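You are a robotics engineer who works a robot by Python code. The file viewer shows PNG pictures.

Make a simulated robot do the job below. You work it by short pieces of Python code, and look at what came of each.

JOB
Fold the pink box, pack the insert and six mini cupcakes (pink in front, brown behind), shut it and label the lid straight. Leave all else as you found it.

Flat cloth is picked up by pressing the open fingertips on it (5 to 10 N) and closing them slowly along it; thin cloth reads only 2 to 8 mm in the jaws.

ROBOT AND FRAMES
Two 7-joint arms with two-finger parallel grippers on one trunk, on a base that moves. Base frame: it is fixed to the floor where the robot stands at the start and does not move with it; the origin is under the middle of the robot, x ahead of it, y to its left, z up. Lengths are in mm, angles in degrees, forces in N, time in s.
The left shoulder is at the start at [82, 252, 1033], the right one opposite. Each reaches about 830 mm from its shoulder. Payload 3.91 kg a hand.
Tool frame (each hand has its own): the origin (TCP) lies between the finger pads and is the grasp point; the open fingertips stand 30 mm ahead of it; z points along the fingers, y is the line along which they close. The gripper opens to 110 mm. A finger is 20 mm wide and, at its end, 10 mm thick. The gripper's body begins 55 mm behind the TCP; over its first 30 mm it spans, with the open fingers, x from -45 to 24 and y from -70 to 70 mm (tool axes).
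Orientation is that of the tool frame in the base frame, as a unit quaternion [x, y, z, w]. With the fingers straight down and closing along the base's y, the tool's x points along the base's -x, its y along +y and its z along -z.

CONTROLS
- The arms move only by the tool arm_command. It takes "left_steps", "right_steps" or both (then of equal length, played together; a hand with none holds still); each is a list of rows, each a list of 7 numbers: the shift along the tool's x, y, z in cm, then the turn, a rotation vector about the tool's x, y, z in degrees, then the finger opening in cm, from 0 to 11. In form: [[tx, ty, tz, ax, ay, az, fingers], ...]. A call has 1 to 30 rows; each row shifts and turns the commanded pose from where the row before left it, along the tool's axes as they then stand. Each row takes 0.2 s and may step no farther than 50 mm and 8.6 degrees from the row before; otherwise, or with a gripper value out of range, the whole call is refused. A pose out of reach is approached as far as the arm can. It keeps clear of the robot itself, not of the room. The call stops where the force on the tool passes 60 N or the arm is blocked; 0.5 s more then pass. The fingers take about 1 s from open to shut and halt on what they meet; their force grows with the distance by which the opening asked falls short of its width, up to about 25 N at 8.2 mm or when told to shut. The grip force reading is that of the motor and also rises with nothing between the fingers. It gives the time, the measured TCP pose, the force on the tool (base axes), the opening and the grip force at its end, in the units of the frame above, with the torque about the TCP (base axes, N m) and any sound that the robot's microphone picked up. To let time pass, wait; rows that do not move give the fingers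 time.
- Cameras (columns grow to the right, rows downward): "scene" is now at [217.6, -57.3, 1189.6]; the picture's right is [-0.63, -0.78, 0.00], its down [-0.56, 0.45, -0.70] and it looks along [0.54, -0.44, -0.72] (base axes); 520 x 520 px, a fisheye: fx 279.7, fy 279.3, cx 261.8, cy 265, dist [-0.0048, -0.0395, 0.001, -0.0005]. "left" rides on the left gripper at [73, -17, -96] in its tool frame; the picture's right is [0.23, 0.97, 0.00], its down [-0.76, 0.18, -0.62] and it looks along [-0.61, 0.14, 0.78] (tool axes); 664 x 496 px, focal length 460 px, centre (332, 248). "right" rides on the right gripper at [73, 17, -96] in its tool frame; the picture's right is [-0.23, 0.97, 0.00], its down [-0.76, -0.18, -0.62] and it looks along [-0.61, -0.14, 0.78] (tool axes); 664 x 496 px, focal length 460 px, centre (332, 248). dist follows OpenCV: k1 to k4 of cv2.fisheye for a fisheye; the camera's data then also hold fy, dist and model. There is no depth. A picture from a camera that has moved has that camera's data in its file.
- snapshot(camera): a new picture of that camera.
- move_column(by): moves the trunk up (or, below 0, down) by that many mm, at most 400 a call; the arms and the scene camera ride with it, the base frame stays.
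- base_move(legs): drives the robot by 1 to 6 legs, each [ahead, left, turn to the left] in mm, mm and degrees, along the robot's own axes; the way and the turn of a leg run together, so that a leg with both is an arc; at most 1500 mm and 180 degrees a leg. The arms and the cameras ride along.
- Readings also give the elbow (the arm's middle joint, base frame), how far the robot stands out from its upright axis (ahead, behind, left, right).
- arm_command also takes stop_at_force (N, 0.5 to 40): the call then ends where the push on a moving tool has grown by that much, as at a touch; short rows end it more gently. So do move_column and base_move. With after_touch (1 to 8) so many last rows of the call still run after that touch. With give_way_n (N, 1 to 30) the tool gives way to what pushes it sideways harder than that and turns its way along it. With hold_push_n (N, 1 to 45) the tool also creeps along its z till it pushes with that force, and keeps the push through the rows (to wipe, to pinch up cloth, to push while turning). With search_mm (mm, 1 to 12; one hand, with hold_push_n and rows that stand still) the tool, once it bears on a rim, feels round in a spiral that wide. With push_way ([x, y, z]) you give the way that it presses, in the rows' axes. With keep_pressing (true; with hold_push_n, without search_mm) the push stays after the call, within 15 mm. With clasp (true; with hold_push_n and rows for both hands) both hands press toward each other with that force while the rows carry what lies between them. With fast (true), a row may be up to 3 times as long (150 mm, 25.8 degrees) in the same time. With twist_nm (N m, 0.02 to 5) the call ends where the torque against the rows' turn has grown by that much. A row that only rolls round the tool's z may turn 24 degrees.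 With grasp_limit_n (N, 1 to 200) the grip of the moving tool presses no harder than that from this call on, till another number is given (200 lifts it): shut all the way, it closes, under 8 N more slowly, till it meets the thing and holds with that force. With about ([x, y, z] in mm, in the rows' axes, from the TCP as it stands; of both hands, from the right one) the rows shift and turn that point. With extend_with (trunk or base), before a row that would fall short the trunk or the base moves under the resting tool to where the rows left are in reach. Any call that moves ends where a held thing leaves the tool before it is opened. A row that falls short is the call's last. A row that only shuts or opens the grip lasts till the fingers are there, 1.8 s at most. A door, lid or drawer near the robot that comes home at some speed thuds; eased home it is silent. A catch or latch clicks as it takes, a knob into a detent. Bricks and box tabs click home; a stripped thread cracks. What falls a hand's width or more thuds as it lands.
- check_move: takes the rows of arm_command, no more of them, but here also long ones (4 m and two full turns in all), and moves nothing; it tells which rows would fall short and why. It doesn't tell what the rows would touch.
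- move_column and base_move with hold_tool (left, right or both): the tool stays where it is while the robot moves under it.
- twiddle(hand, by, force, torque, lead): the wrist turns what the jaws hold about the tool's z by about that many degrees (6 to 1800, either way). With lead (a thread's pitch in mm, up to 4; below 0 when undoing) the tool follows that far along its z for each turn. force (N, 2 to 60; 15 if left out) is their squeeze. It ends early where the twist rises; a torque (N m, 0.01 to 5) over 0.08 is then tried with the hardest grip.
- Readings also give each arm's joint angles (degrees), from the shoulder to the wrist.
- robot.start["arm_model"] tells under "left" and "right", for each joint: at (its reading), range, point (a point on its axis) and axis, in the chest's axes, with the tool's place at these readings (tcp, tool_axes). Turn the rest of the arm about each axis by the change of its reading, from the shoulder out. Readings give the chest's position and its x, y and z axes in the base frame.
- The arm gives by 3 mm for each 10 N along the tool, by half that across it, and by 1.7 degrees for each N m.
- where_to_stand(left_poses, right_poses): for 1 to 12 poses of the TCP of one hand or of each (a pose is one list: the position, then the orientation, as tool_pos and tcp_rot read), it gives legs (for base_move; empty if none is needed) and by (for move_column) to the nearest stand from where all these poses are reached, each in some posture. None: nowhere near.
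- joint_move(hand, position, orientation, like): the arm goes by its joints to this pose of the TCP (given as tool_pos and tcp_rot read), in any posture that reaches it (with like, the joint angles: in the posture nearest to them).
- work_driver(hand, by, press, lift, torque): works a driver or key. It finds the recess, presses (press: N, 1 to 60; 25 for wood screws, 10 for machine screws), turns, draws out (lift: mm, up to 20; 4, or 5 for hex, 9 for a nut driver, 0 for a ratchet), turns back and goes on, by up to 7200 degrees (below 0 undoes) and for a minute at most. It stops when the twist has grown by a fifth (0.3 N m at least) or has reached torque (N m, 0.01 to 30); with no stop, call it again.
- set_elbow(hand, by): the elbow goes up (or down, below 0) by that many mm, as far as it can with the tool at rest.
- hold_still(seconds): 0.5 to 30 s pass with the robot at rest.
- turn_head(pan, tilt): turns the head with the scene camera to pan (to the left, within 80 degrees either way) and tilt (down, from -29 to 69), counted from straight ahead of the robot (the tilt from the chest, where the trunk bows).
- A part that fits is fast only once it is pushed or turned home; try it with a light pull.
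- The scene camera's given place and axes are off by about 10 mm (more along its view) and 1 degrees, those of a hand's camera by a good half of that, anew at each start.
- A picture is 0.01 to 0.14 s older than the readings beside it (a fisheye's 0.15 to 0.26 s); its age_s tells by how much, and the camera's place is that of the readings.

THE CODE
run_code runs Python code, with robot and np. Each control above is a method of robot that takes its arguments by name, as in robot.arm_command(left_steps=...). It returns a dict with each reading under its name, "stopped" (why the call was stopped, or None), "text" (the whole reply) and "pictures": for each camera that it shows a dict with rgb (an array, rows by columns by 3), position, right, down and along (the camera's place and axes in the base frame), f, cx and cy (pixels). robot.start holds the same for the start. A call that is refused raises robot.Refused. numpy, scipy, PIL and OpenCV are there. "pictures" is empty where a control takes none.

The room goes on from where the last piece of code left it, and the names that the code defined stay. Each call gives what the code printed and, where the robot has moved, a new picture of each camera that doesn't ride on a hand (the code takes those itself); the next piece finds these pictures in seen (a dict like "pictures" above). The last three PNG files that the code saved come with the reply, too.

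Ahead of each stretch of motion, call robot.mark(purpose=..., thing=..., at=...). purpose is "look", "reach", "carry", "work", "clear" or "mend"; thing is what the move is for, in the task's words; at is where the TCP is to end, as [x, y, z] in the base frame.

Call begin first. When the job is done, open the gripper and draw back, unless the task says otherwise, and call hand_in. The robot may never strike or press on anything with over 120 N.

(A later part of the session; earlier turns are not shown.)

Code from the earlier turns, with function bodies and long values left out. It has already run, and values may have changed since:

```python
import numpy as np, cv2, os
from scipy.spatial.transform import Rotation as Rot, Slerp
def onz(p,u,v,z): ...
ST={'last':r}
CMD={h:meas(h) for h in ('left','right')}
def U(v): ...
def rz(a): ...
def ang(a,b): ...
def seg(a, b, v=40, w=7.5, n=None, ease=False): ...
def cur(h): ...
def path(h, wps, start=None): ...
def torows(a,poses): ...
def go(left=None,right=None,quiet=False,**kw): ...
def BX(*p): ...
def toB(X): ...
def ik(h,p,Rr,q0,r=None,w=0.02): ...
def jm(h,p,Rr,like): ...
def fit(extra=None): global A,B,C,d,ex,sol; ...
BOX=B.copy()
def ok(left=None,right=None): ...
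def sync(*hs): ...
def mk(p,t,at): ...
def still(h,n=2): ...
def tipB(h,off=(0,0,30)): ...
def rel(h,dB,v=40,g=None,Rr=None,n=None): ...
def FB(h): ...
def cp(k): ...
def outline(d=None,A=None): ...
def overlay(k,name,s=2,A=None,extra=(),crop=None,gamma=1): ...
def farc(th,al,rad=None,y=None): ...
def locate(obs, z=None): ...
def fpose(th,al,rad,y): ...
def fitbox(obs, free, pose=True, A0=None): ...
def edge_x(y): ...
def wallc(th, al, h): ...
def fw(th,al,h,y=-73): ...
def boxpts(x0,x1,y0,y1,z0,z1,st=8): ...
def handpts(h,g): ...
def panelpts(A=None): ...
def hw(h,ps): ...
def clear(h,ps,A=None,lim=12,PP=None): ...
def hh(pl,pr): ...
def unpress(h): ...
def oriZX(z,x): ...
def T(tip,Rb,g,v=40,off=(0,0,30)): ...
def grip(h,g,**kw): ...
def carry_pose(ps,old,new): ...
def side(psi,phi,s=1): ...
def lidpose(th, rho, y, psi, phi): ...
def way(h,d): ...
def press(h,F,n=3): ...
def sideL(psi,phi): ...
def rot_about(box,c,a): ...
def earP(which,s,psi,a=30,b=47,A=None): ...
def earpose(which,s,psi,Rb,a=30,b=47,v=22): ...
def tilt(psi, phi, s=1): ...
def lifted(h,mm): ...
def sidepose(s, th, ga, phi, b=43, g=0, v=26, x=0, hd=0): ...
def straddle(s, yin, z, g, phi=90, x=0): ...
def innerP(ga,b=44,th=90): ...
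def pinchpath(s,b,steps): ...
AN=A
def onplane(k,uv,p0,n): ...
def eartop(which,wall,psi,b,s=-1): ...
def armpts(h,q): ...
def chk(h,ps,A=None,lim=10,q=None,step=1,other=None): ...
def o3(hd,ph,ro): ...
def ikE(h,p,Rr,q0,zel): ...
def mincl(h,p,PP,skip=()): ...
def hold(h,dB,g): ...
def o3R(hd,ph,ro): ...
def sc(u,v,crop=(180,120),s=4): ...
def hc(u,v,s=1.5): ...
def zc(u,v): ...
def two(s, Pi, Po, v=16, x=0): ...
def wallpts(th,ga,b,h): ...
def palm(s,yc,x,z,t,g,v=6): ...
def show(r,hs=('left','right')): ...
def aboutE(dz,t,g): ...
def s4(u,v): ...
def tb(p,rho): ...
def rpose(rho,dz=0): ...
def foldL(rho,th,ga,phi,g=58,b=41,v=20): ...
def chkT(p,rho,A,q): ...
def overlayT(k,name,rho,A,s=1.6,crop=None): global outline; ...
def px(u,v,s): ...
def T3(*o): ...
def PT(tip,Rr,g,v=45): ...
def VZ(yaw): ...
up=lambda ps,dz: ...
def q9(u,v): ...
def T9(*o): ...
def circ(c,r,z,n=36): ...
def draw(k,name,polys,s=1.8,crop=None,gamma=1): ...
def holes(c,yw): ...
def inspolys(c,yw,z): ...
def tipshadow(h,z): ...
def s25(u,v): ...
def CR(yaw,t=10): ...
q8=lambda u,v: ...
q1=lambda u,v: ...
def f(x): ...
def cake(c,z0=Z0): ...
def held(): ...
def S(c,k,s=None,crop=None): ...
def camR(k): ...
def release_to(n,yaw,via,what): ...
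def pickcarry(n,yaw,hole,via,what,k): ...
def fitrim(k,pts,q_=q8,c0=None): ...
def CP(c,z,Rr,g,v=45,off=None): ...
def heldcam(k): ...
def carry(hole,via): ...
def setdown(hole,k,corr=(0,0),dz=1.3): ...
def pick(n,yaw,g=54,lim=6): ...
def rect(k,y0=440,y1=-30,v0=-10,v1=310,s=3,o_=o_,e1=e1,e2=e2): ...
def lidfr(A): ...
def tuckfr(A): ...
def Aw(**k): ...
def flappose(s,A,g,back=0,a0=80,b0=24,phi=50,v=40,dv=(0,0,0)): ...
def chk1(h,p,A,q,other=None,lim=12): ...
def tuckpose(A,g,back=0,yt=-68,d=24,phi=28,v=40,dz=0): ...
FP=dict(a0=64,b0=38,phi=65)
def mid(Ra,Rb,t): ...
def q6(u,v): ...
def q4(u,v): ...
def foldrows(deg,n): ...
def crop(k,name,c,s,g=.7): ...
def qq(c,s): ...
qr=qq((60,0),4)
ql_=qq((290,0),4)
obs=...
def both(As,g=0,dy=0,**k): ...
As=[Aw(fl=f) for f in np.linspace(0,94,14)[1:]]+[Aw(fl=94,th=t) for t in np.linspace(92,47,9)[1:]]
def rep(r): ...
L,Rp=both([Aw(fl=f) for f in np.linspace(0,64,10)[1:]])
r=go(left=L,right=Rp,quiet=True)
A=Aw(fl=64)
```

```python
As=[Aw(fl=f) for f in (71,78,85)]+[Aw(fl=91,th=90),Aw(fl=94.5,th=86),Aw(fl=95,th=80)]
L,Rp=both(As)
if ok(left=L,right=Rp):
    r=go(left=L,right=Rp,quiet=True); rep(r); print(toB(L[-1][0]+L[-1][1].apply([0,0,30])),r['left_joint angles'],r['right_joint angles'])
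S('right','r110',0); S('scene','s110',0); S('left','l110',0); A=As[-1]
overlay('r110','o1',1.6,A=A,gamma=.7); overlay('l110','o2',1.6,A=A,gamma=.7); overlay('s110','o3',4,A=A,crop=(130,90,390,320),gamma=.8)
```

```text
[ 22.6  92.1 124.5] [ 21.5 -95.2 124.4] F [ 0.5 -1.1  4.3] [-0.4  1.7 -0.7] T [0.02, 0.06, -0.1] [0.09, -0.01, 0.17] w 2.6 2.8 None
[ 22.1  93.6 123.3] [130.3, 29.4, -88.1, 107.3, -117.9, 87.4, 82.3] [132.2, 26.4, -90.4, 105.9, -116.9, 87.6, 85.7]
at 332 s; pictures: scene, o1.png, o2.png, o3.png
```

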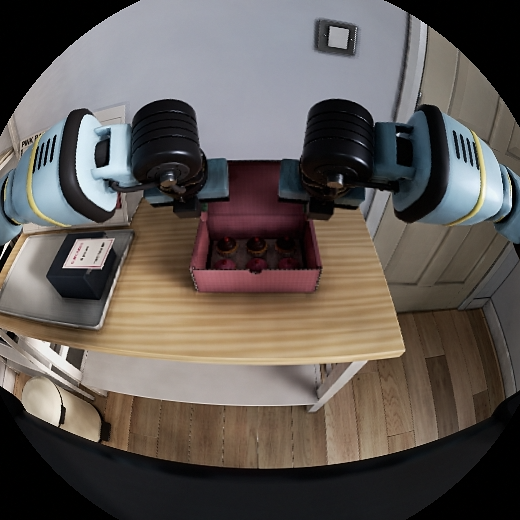

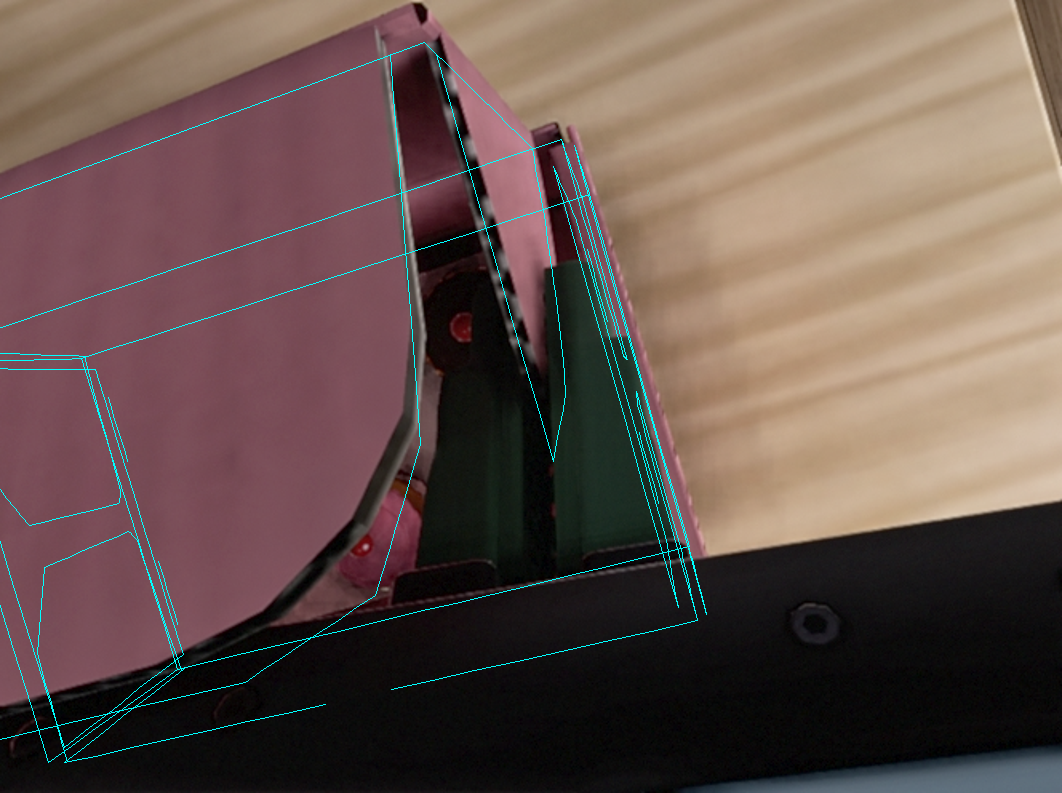

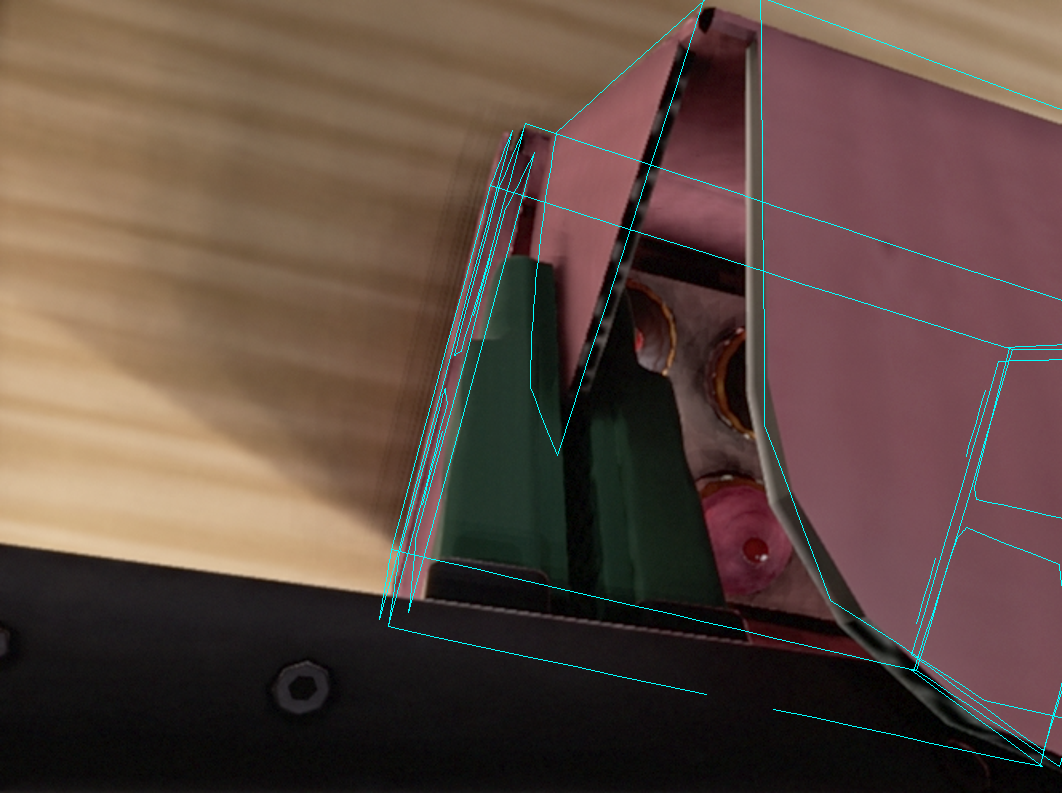

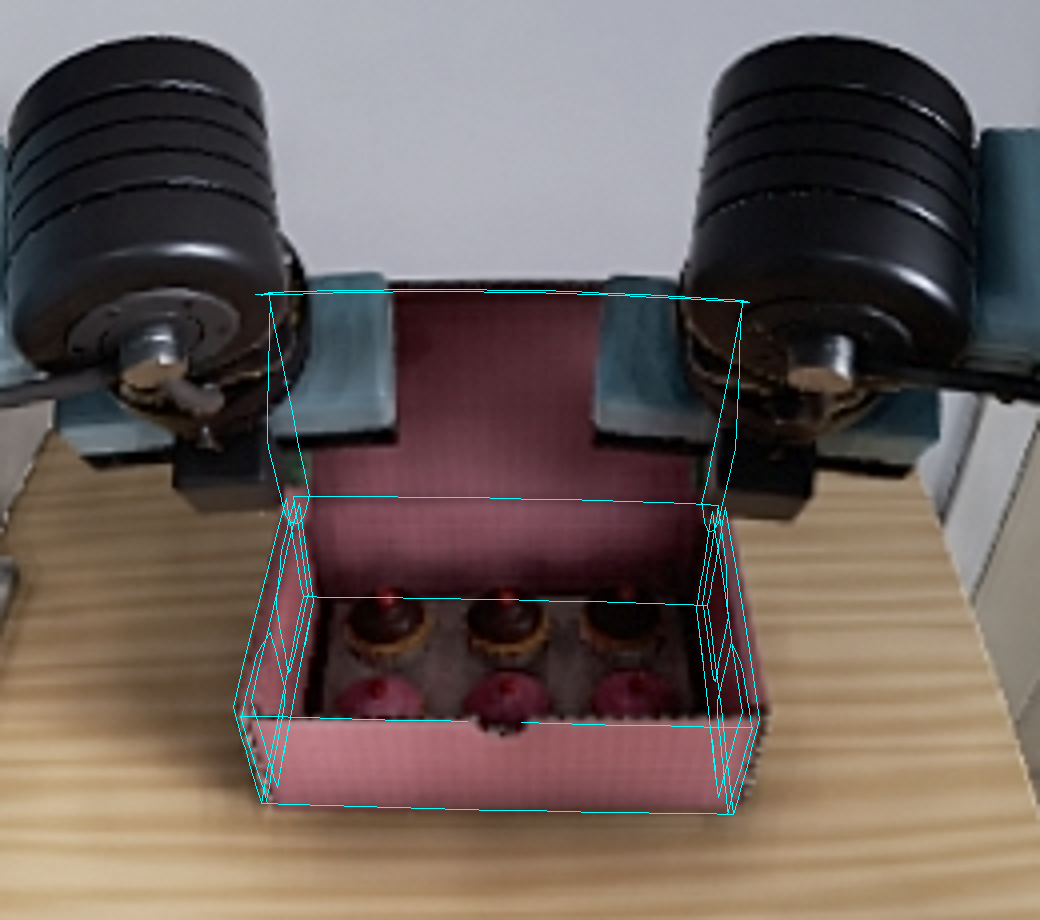

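```python
hin=BX(lidfr(AN)[0]+[0.5,0,-0.5]); axh=rz(-2.4).apply([0,-1,0])
def tiltrows(h,deg,n):
    p0,R0=CMD[h]; out=[]
    for t in np.linspace(0,deg,n+1)[1:]:
        Q=Rot.from_rotvec(axh*np.radians(t)); out.append((hin+Q.apply(p0-hin),Q*R0,0))
    return out
print(ok(left=tiltrows('left',33,7),right=tiltrows('right',33,7)))
r=go(left=tiltrows('left',19,4),right=tiltrows('right',19,4),quiet=True); rep(r); print(r['left_joint angles'],r['right_joint angles'])
S('right','r111',0); S('scene','s111',0); S('left','l111',0); A=Aw(fl=95,th=61)
crop('r111','o1',(160,0,520,380),2.6,.55); crop('l111','o2',(160,0,520,380),2.6,.55); overlay('s111','o3',4,A=A,crop=(130,90,390,320),gamma=.8)
```

```text
True
[  4.2  92.5 105.4] [  6.4 -94.5 104.5] F [-0.3 -0.7  2.6] [-0.1 -0.7  0.4] T [0.06, -0.02, -0.08] [0.09, 0.04, 0.08] w 2.6 2.8 None
[126.0, 31.6, -95.4, 122.1, -144.7, 89.5, 97.8] [129.0, 27.9, -98.8, 120.5, -143.0, 89.5, 102.8]
at 334 s; pictures: scene, o1.png, o2.png, o3.png
```

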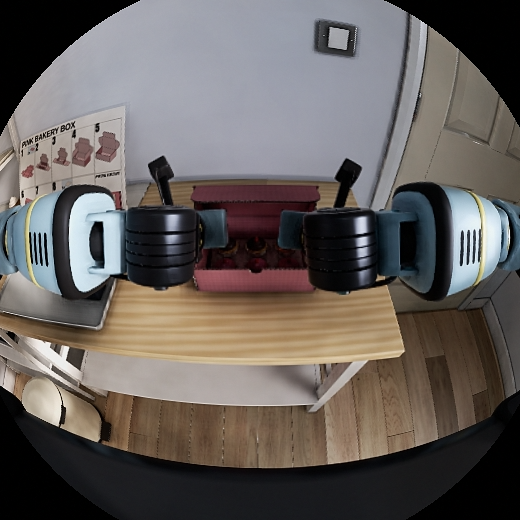

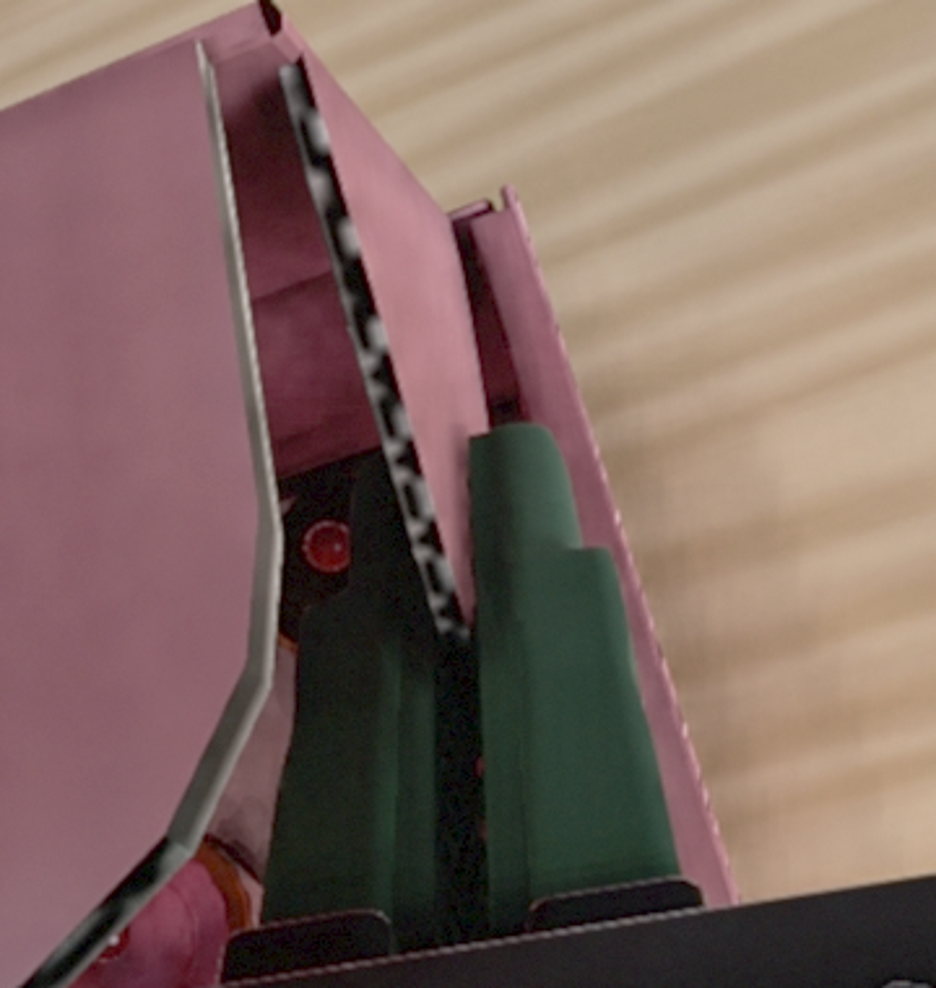

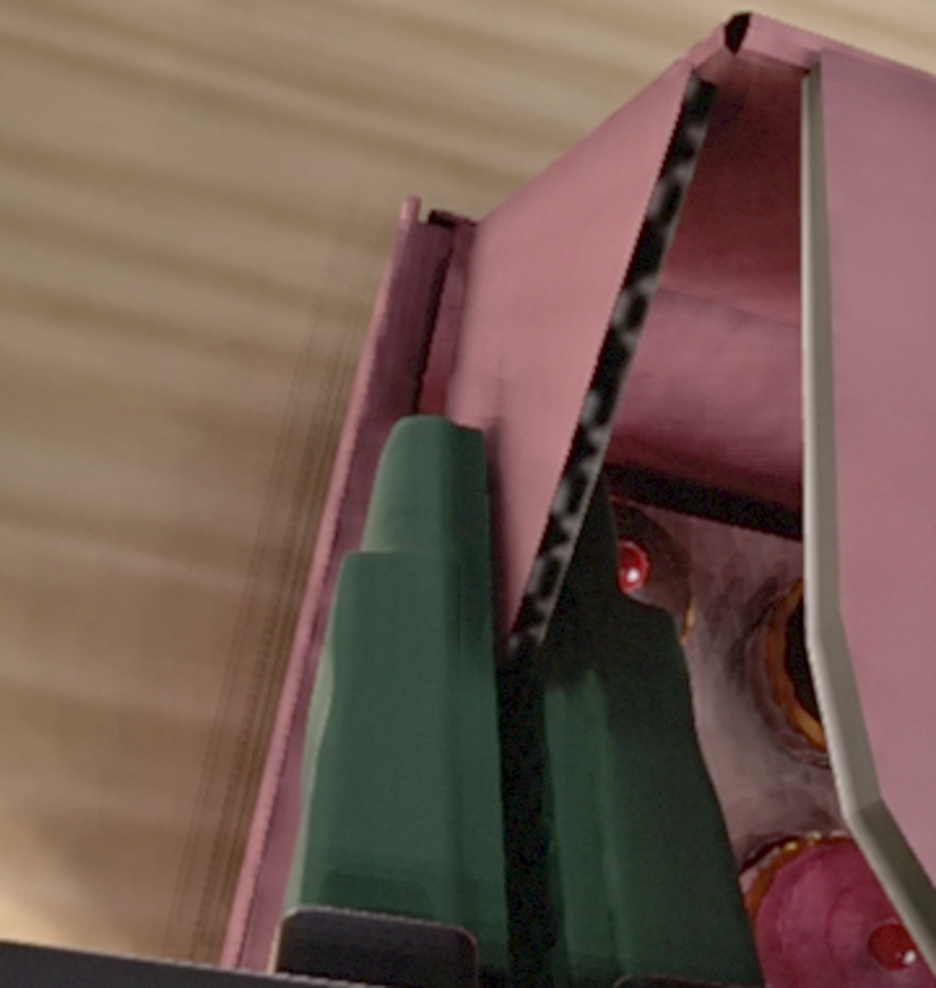

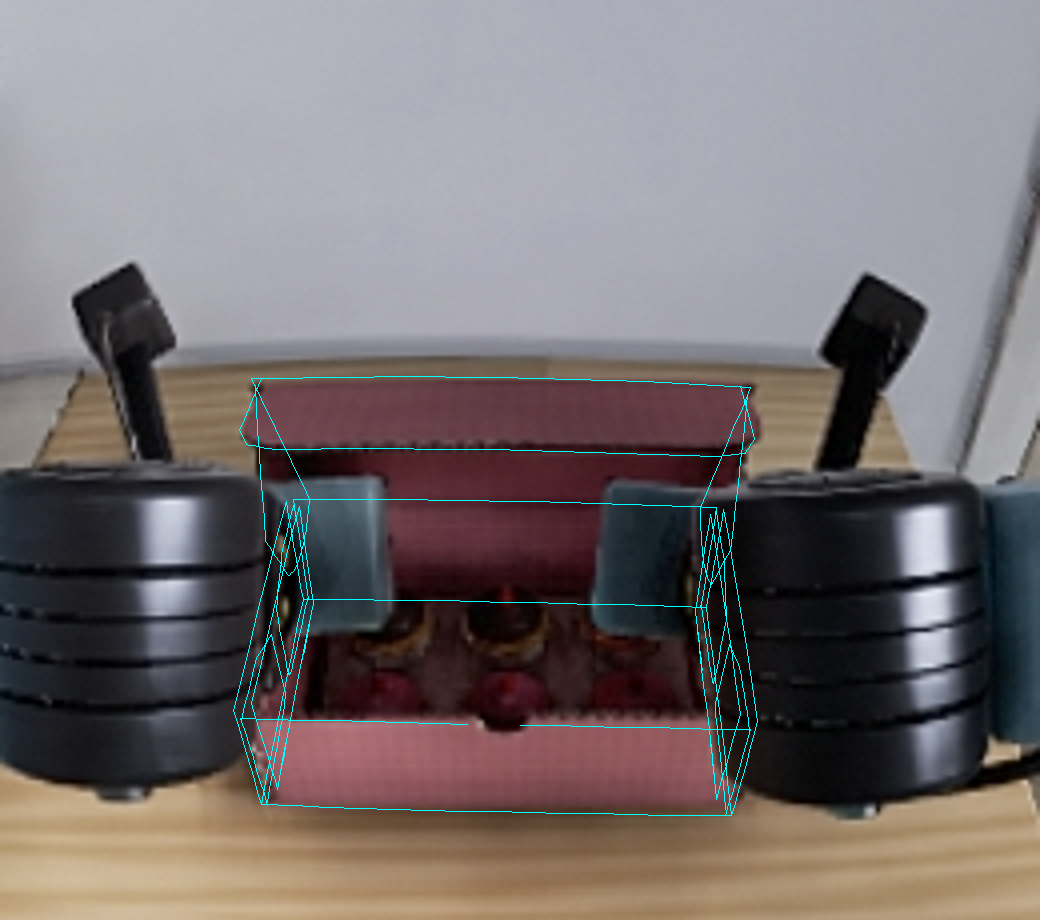

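```python
L,Rp=tiltrows('left',13,3),tiltrows('right',13,3)
r=go(left=L,right=Rp,quiet=True); rep(r); print(r['left_joint angles'],r['right_joint angles'],r['left_elbow'],r['right_elbow'])
S('right','r112a',0); S('left','l112a',0)
if r['stopped'] is None and max(np.linalg.norm(FB('left')),np.linalg.norm(FB('right')))<12:
    a,b_=cur('left'),cur('right')
    mk('clear','side flaps of the lid',b_[0]-b_[1].apply([0,0,60]))
    r=go(left=[(a[0],a[1],16)],right=[(b_[0],b_[1],16)],quiet=True); rep(r)
S('right','r112',0); S('scene','s112',0); S('left','l112',0); A=Aw(fl=90,th=48)
overlay('r112','o1',1.6,A=A,gamma=.55); overlay('l112','o2',1.6,A=A,gamma=.55); overlay('s112','o3',4,A=A,crop=(130,90,390,320),gamma=.8)
```

```text
[-0.9 93.1 90.7] [ -0.8 -96.1  88.5] F [ 0.4 -2.   1.5] [0.5 1.2 0. ] T [0.05, 0.13, -0.15] [0.01, -0.03, 0.15] w 2.6 2.8 None
[124.1, 30.4, -105.6, 126.1, -164.6, 92.7, 107.7] [125.5, 26.5, -107.2, 124.5, -163.1, 94.4, 111.6] [392.3, 78.3, 1031.8] [366.3, -692.6, 1039.3]
[ 0.2 94.4 89.3] [ -0.6 -96.2  88.7] F [-0.1  0.8 -0.2] [-0.2 -0.1  0.4] T [0.03, -0.01, 0.02] [-0.02, -0.01, -0.04] w 16.9 15.8 None
at 335 s; pictures: scene, o1.png, o2.png, o3.png
```

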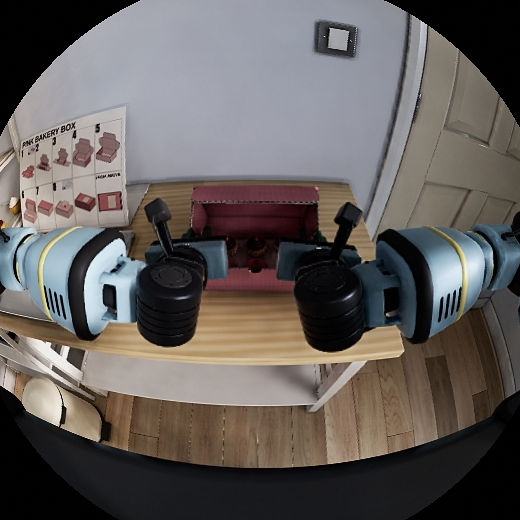

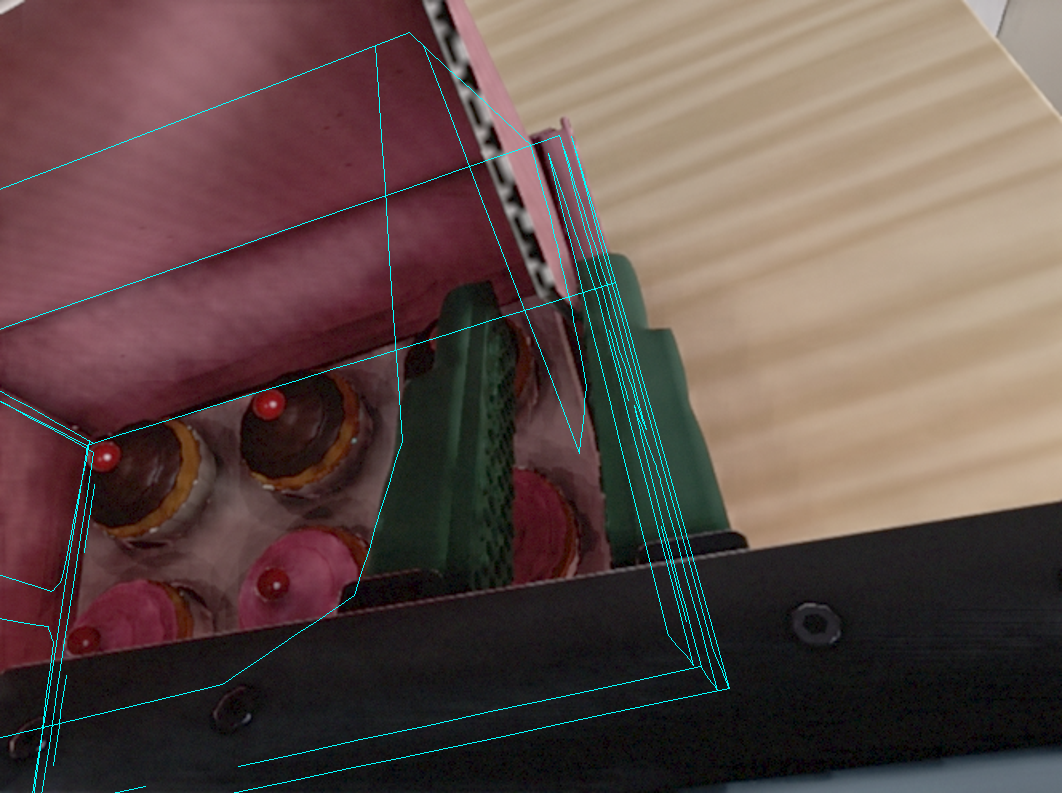

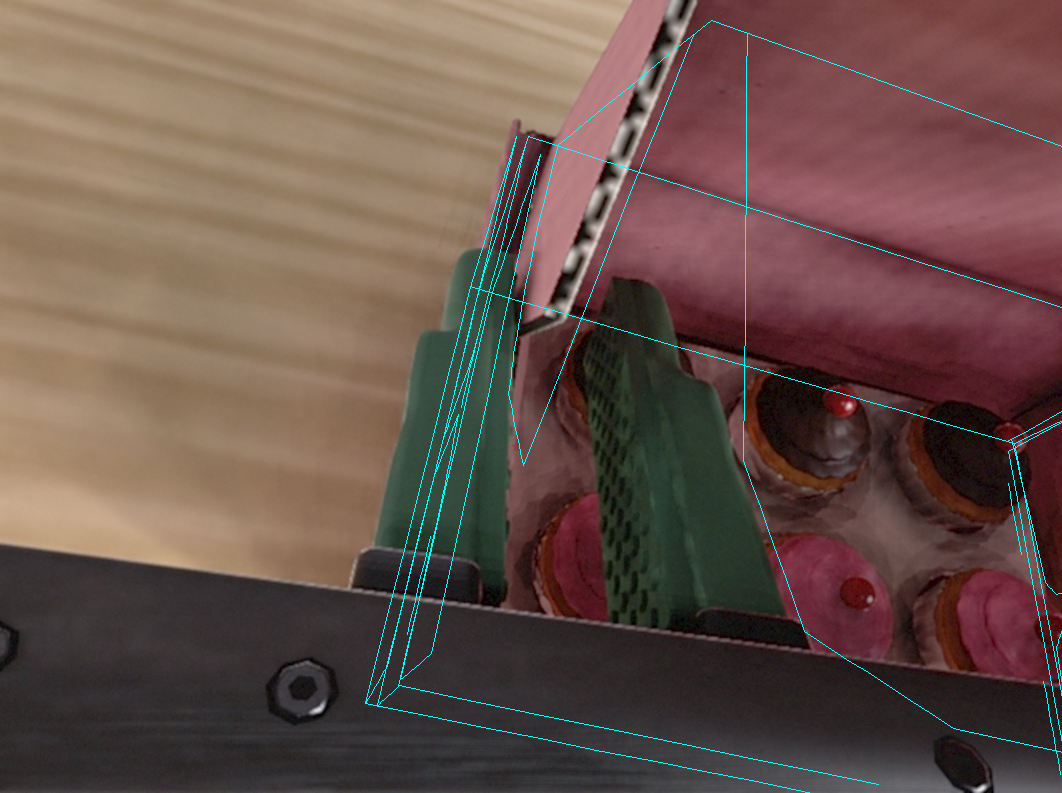

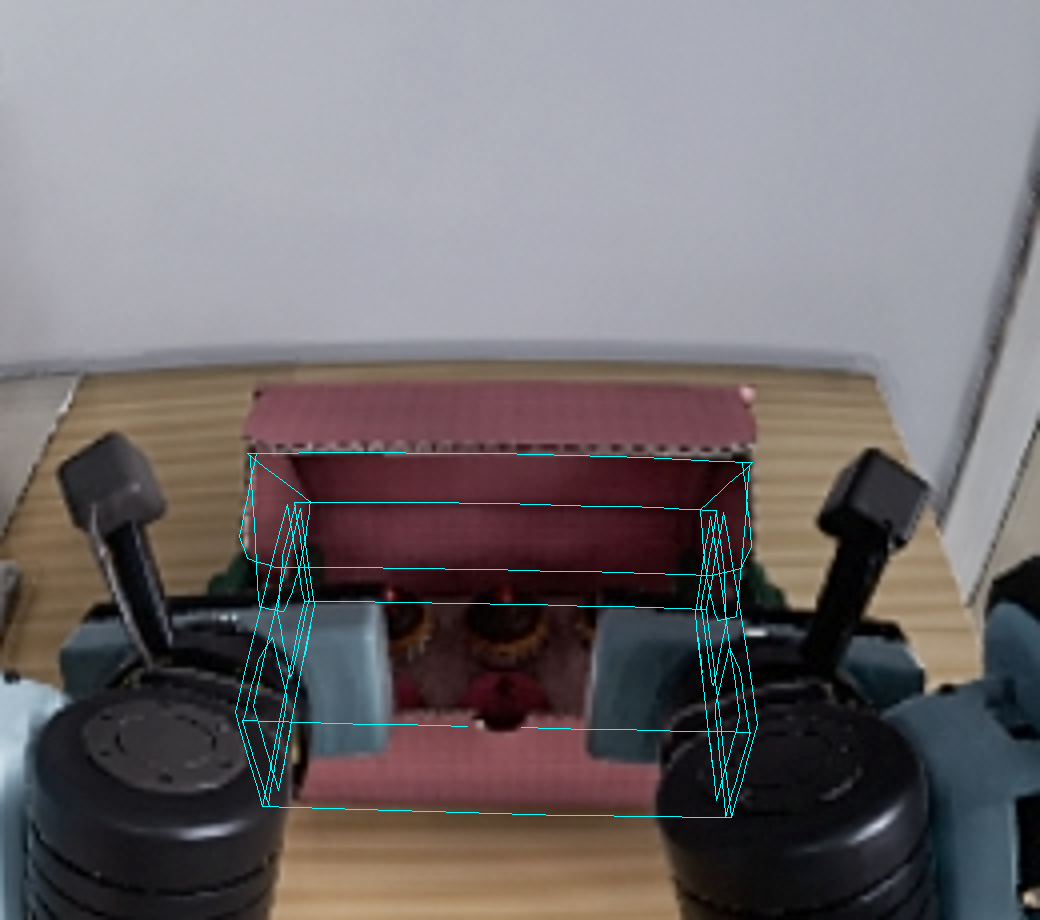

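```python
S('scene','s112b',0)
crop('r112','o1',(240,0,440,260),4,.55); crop('l112','o2',(260,0,460,260),4,.55); crop('s112b','o3',(160,150,360,310),6,.7)
```

```text
at 335 s; pictures: o1.png, o2.png, o3.png
```

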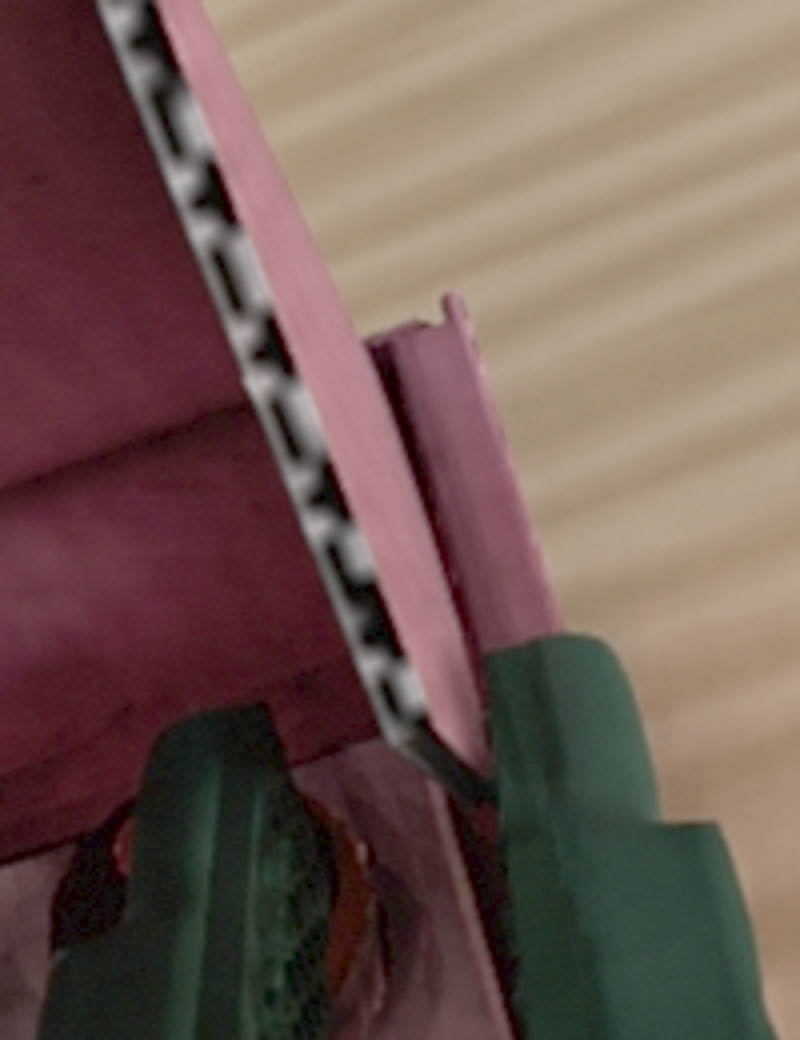

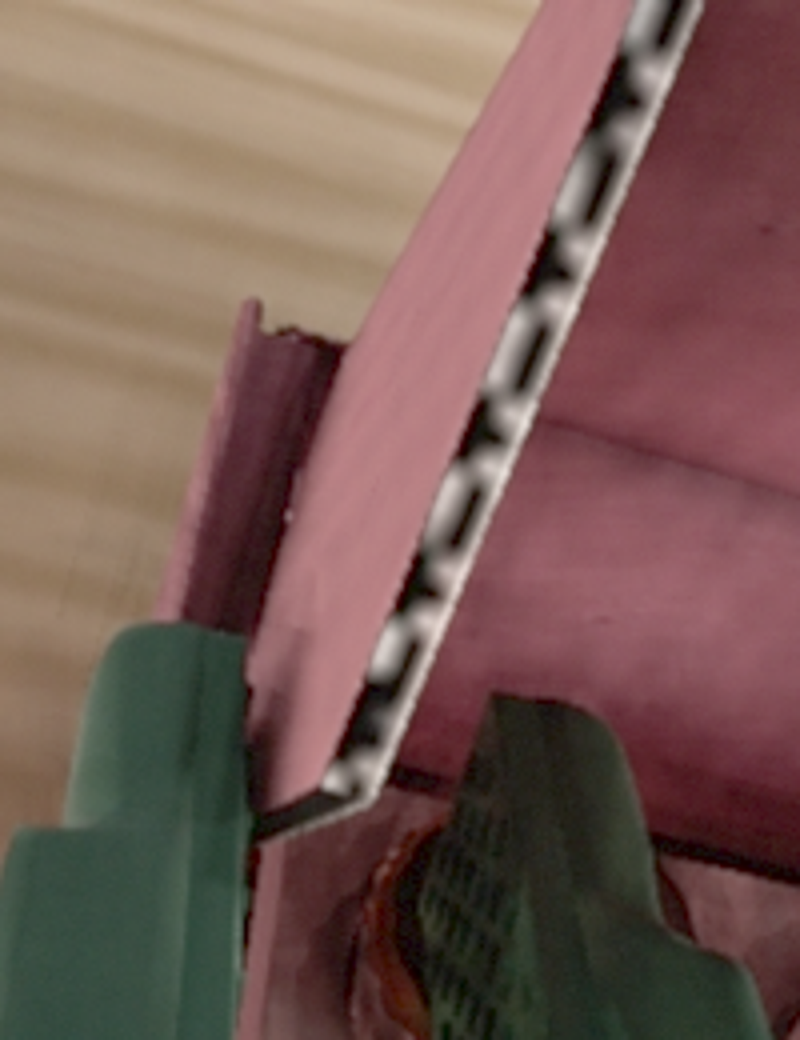

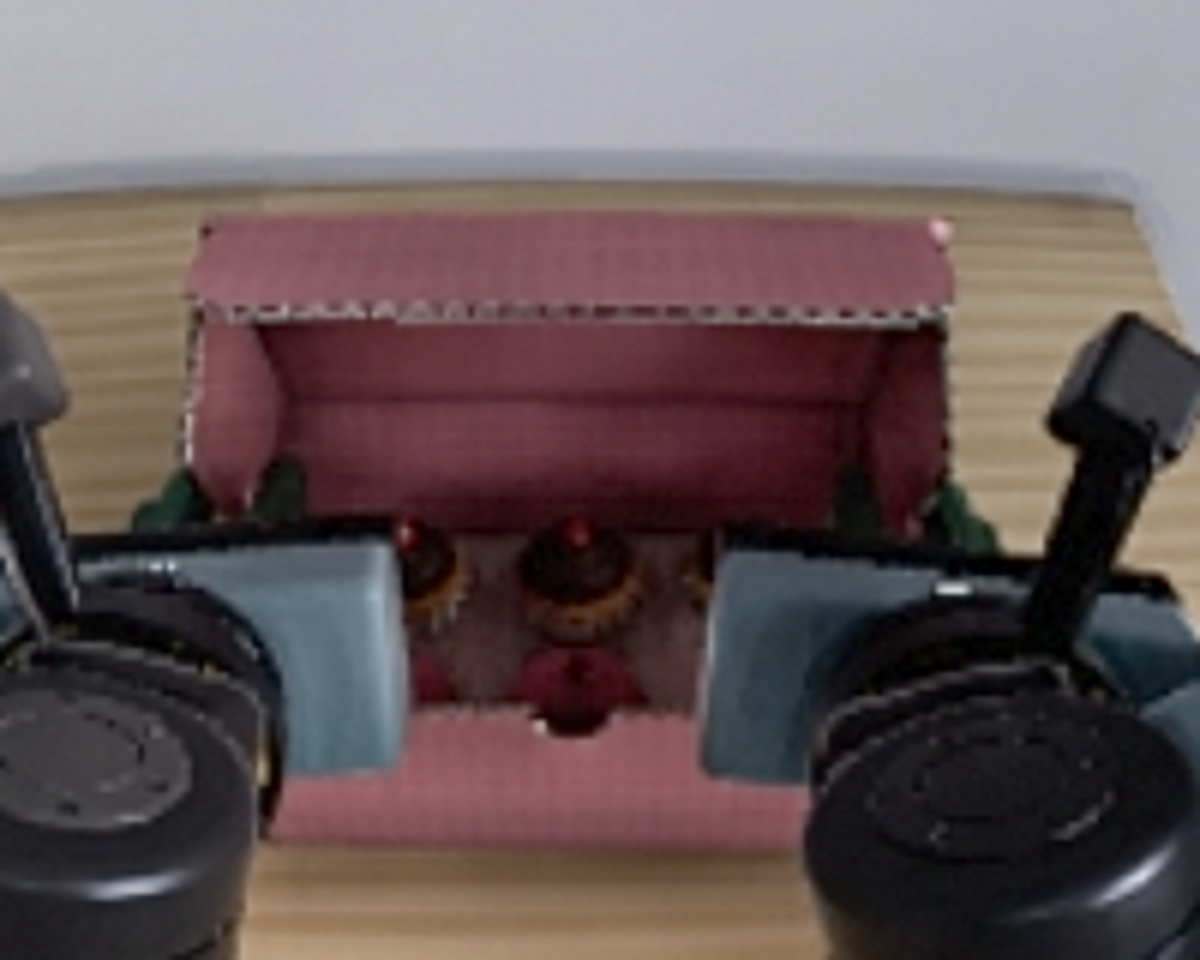

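```python
qr=qq((240,0),4); ql_=qq((260,0),4); qs=qq((160,150),6)
obs=[('s112b',qs(203,222),'lid','Ld','Lw',1),('s112b',qs(950,226),'lid','Ld','Lw',-1),('s112b',qs(572,313),'tuck',60,0,1),
     ('s112b',qs(285,398),'lid',0,'Lw',1),('s112b',qs(872,404),'lid',0,'Lw',-1),('s112b',qs(572,712),'front','Hf',0,1),
     ('s112b',qs(190,468),'fl','Fa','Fl',1),('s112b',qs(950,474),'fl','Fa','Fl',-1),
     ('l112',ql_(252,300),'out','Do','Ho',1),('l112',ql_(350,795),'fl','Fa','Fl',1),
     ('r112',qr(452,296),'out','Do','Ho',-1),('r112',qr(410,738),'fl','Fa','Fl',-1),
     ('r112',px(91,442,1.6),'base','D',100.4,1),('l112',px(1012,441,1.6),'base','D',100.4,-1)]
b,A=fitbox(obs[:12],['lid','tuck','flL','flR'],A0=Aw(th=61,fl=88))
print(180-A['back']-A['lid'])
SAVE=BOX.copy(); BOX[[0,1,3]]=b
overlay('r112','o1',1.4,A=A,gamma=.55); overlay('l112','o2',1.4,A=A,gamma=.55); overlay('s112b','o3',4,A=A,crop=(130,140,390,320),gamma=.8)
```

```text
pose [ 579.6 -316.7   -2.4] {'lid': 34.0, 'tuck': 46.7, 'flL': 86.5, 'flR': 87.8} res [-0.1 -0.2 -1.1  0.3 -0.9 -0.   0.2 -2.4 -1.  -2.4 -0.8  0.1  1.1 -1.1
 -1.6 -0.8  0.6  2.6 -0.1 -0.2 -0.5 -0.6  0.3  0.3]
58.702880866533874
at 335 s; pictures: o1.png, o2.png, o3.png
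```

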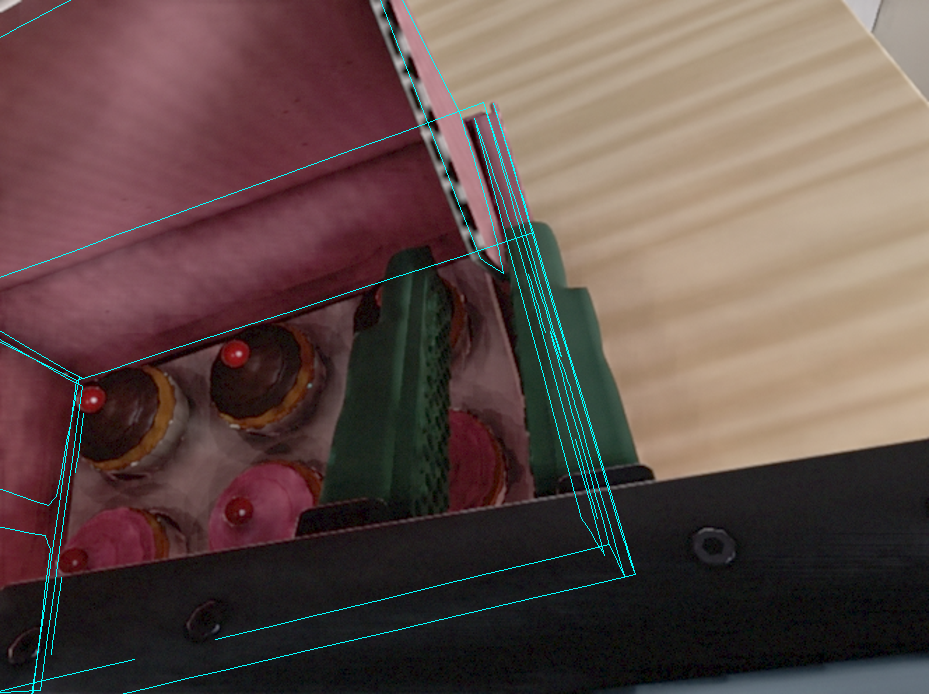

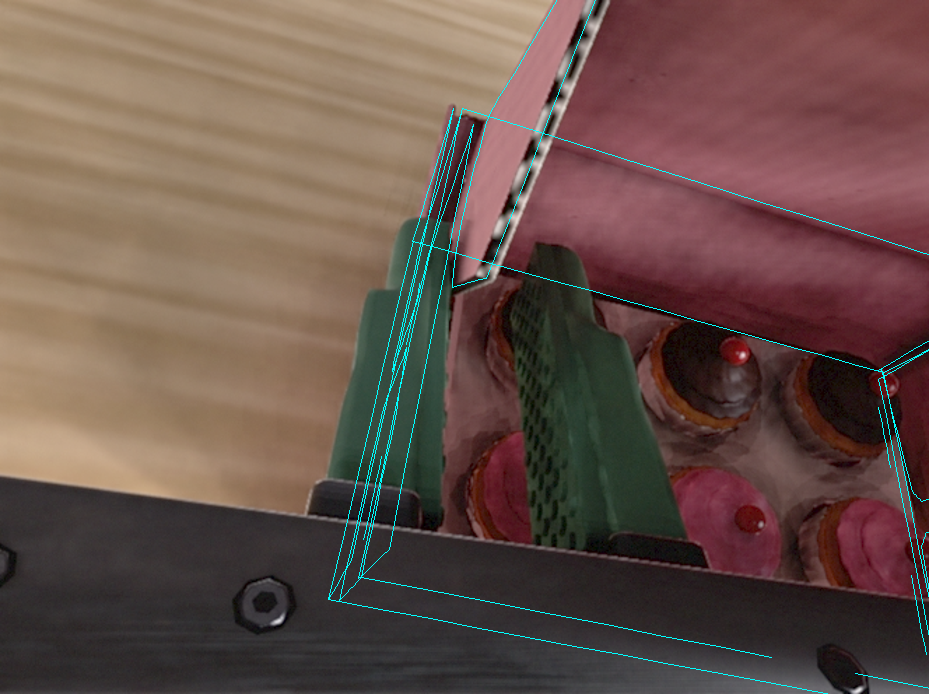

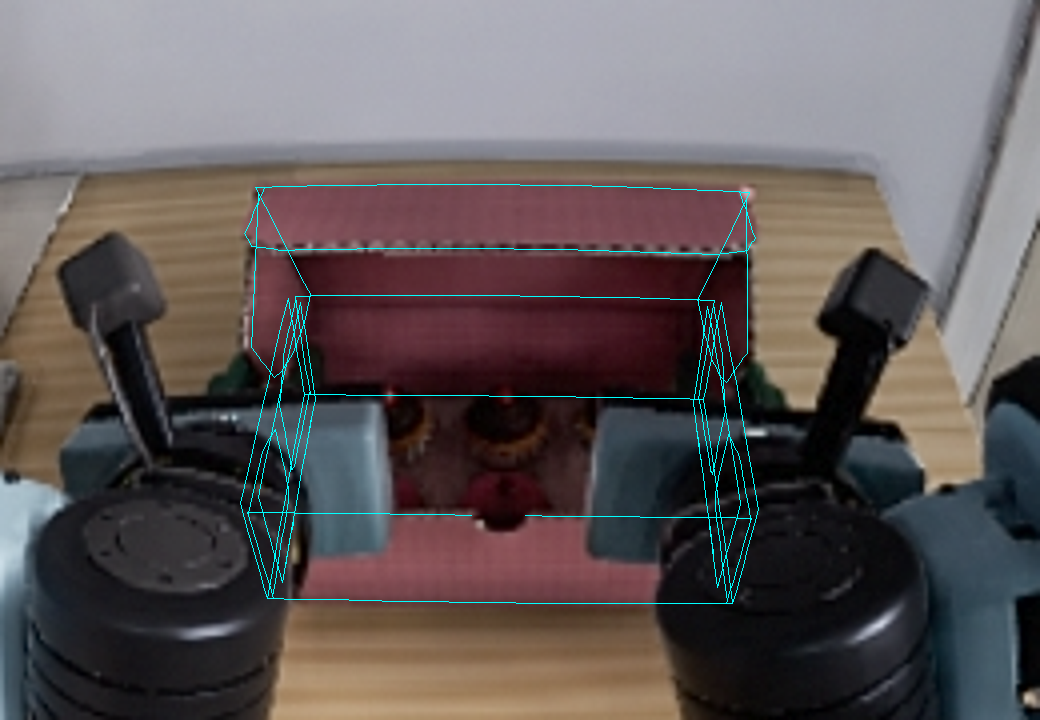

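```python
AN.update(A); AN['flL']=AN['flR']=87; AN['tuck']=49; AN['lid']=33
sync()
def SR(p): return oriZX([np.cos(np.radians(p)),0,-np.sin(np.radians(p))],[0,-1,0])
def back_(h,d,g,v=20): a=cur(h); return (a[0]-a[1].apply([0,0,d]),a[1],g,v)
RL0=rz(-BOX[3])*cur('left')[1]; 
def Lo(p,ro): return oriZX([np.cos(np.radians(p)),0,-np.sin(np.radians(p))],[np.sin(np.radians(p)),0,np.cos(np.radians(p))])*rz(ro)
print(ang(Lo(92,90),SR(92)),ang(Lo(92,-90),SR(92)),ang(Lo(23,0),RL0))
sg=1 if ang(Lo(92,90),SR(92))<1 else -1
WL=[back_('left',36,16),T((-84,108,135),Lo(42,sg*12),22,40),T((-100,70,200),Lo(66,sg*45),34,40),T((-62,0,228),Lo(84,sg*76),44,40),T((-20,-40,210),SR(92),44,30)]
WR=[back_('right',36,16),T((-50,-150,108),side(62,32),10,40),T((20,-178,88),side(28,38),0,40),T((100,-138,62),side(3,40),0,40),T((96,-74,36),side(0,40),0,25)]
def pathN(h,W,ns):
    a=cur(h); out=[]
    for w,n in zip(W,ns): out+=seg(a,w[:3],n=n); a=w[:3]
    return out
ns=[2,4,6,6,4]
L=pathN('left',WL,ns); Rp=pathN('right',WR,ns)
ql=np.array(ST['last']['left_joint angles']); q=np.array(ST['last']['right_joint angles'])
for i in range(1,len(L),2): ql=chk1('left',L[i],AN,ql,Rp[i],lim=15)
for i in range(1,len(L),2): q=chk1('right',Rp[i],AN,q,lim=15)
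print(ok(left=L,right=Rp)); print(np.abs(np.array(torows(cur('left'),L))).max(0), max(np.linalg.norm(x[3:6]) for x in torows(cur('left'),L)+torows(cur('right'),Rp)))
```

```text
1.2728429609816388e-14 180.0 3.8831939166899216
[-38.  94. 103.] {'fing-flL': 10} zmin 92 q [129, 29, -109, 133, -161, 97, 113] 0.0 elb [395, 73, 1056] wr [343, -219, 973] 31
[-61. 101. 119.] {} zmin 109 q [135, 33, -104, 136, -145, 93, 103] 0.0 elb [384, 91, 1086] wr [338, -207, 1020] 97
[-84. 108. 135.] {} zmin 124 q [140, 36, -99, 137, -128, 91, 91] 0.0 elb [371, 105, 1111] wr [337, -198, 1065] 153
[-89.  95. 156.] {} zmin 145 q [143, 35, -95, 132, -114, 88, 75] 0.0 elb [368, 101, 1130] wr [354, -207, 1108] 174
[-94.  82. 178.] {} zmin 166 q [145, 32, -91, 125, -101, 88, 59] 0.0 elb [369, 88, 1146] wr [373, -220, 1148] 205
[-100.   70.  200.] {} zmin 189 q [147, 29, -88, 117, -90, 92, 43] 0.0 elb [373, 68, 1158] wr [393, -239, 1184] 242
[-87.  46. 209.] {} zmin 200 q [146, 24, -86, 107, -85, 93, 28] 0.0 elb [383, 42, 1157] wr [426, -260, 1201] 217
[-75.  23. 218.] {} zmin 212 q [145, 18, -85, 95, -81, 96, 12] 0.0 elb [392, 10, 1155] wr [461, -285, 1217] 202
[-62.  -0. 228.] {} zmin 225 q [144, 11, -84, 82, -77, 101, -3] 0.0 elb [398, -30, 1155] wr [495, -313, 1230] 187
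[-41. -20. 219.] {} zmin 218 q [142, 6, -84, 71, -77, 102, -16] 0.0 elb [402, -64, 1145] wr [530, -334, 1222] 150
[-20. -40. 210.] {} zmin 209 q [141, -2, -84, 56, -77, 104, -30] 0.0 elb [400, -107, 1136] wr [566, -356, 1213] 101
[-41. -94. 103.] {'fing-flR': 14} zmin 90 q [126, 26, -106, 131, -161, 101, 113] 0.0 elb [371, -688, 1042] wr [333, -390, 972] 
[ -45. -122.  105.] {} zmin 96 q [131, 42, -109, 137, -161, 78, 100] 0.0 elb [320, -769, 1062] wr [337, -470, 989] 
[ -50. -150.  108.] {} zmin 100 q [138, 57, -113, 137, -151, 50, 80] 0.0 elb [254, -828, 1078] wr [355, -545, 1008] 
[ -26. -159.  101.] {} zmin 93 q [146, 58, -122, 127, -138, 29, 61] 0.0 elb [242, -832, 1097] wr [401, -583, 1007] 
[  -3. -168.   95.] {} zmin 86 q [144, 58, -120, 116, -96, 20, 11] 0.1 elb [246, -831, 1091] wr [451, -616, 1007] 
[  20. -178.   88.] {} zmin 80 q [129, 57, -102, 102, -64, 34, -32] 0.0 elb [259, -827, 1049] wr [504, -645, 1006] 
[  47. -164.   79.] {} zmin 72 q [123, 50, -95, 89, -54, 43, -49] 0.0 elb [292, -801, 1031] wr [555, -642, 1000] 
[  73. -151.   71.] {} zmin 63 q [120, 41, -91, 73, -49, 54, -62] 0.0 elb [326, -763, 1017] wr [606, -636, 993] 
[ 100. -138.   62.] {} zmin 54 q [118, 30, -88, 53, -45, 68, -75] 0.0 elb [361, -707, 1008] wr [658, -626, 986] 
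[  98. -106.   49.] {} zmin 41 q [117, 26, -89, 52, -46, 66, -76] 0.0 elb [369, -689, 1002] wr [662, -595, 973] 
[ 96. -74.  36.] {'fing-backR': 11, 'fing-lidR': 11, 'fing-beR': 11, 'fing-flR': 11, 'fing-outR': 14} zmin 28 q [116, 22, -89, 50, -46, 65, -76] 0.0 elb [377, -667, 995] wr [665, -563, 960] 
True
[1.5 1.1 1.8 2.6 4.7 5.4 4.4] 8.543849882218586
at 335 s; pictures: scene
```

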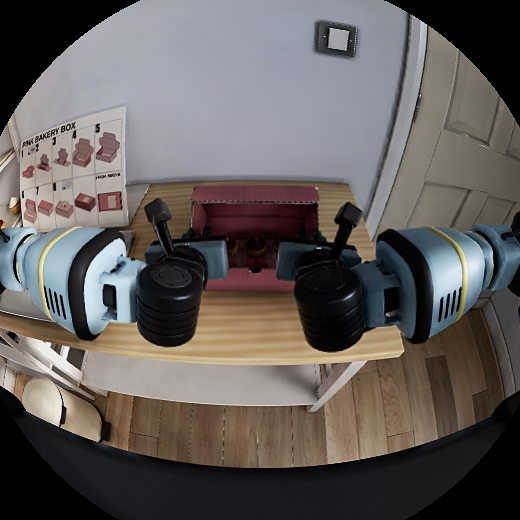

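```python
YS=-32
WL=[back_('left',36,16),T((-84,108,135),Lo(41,sg*12),22,40),T((-98,70,200),Lo(64,sg*43),34,40),T((-62,5,226),Lo(83,sg*74),44,40),T((-22,YS,210),SR(92),44,30)]
WR=[back_('right',36,16),T((-50,-148,108),side(66,39),10,40),T((20,-172,88),side(30,50),0,40),T((100,-136,62),side(4,45),0,40),T((97,-74,36),side(0,40),0,25)]
ns=[2,4,6,6,4]
L=pathN('left',WL,ns); Rp=pathN('right',WR,ns)
mx=max(np.linalg.norm(x[3:6]) for x in torows(cur('left'),L)+torows(cur('right'),Rp)); print(mx)
print([{k:v for k,v in clear('right',p,lim=10).items() if k!='zmin'} for p in Rp[1:]]); print([{k:v for k,v in clear('left',p,lim=10).items() if k!='zmin'} for p in L[1:]])
if mx<8.55 and ok(left=L,right=Rp):
    mk('reach','lid of the pink box',T((-22,YS,185),SR(92),44)[0])
    r=go(left=L,right=Rp,grasp_limit_n=200); print(r['left_joint angles'],r['right_joint angles'])
    S('right','r113',0); S('scene','s113',0); S('left','l113',0)
    overlay('r113','o1',1.6,gamma=.6); overlay('l113','o2',1.6,gamma=.6); overlay('s113','o3',4,crop=(130,120,390,320),gamma=.8)
```

```text
8.31248429633365
[{}, {}, {}, {}, {}, {}, {}, {}, {}, {}, {}, {}, {}, {}, {}, {}, {}, {}, {}, {}, {}]
[{}, {}, {}, {}, {}, {}, {}, {}, {}, {}, {}, {}, {}, {}, {}, {}, {}, {}, {}, {}, {}]
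t 340.3 stopped: None
  left [ 556.6 -346.3 1023.8] z [-0.04, 0.0, -1.0] y [-1.0, 0.04, 0.04] F [-1.5, 3.0, 0.9] w 43.4 gf 0.1
  right [ 670.3 -418.8  838.4] z [0.02, 0.77, -0.64] y [1.0, -0.03, -0.01] F [1.8, -4.5, 3.0] w 0.1 gf 19.7
  > left joints allow a turn about the tool's z of: [140.0, -210.0]
  > right joints allow a turn about the tool's z of: [270.0, -100.0]
  > stops so far: 1, the hardest at 61 N
[141.6, -0.1, -85.6, 57.7, -75.1, 103.9, -29.4] [116.6, 21.3, -89.2, 47.9, -45.0, 66.8, -77.0]
at 340 s; pictures: scene, o1.png, o2.png, o3.png
```

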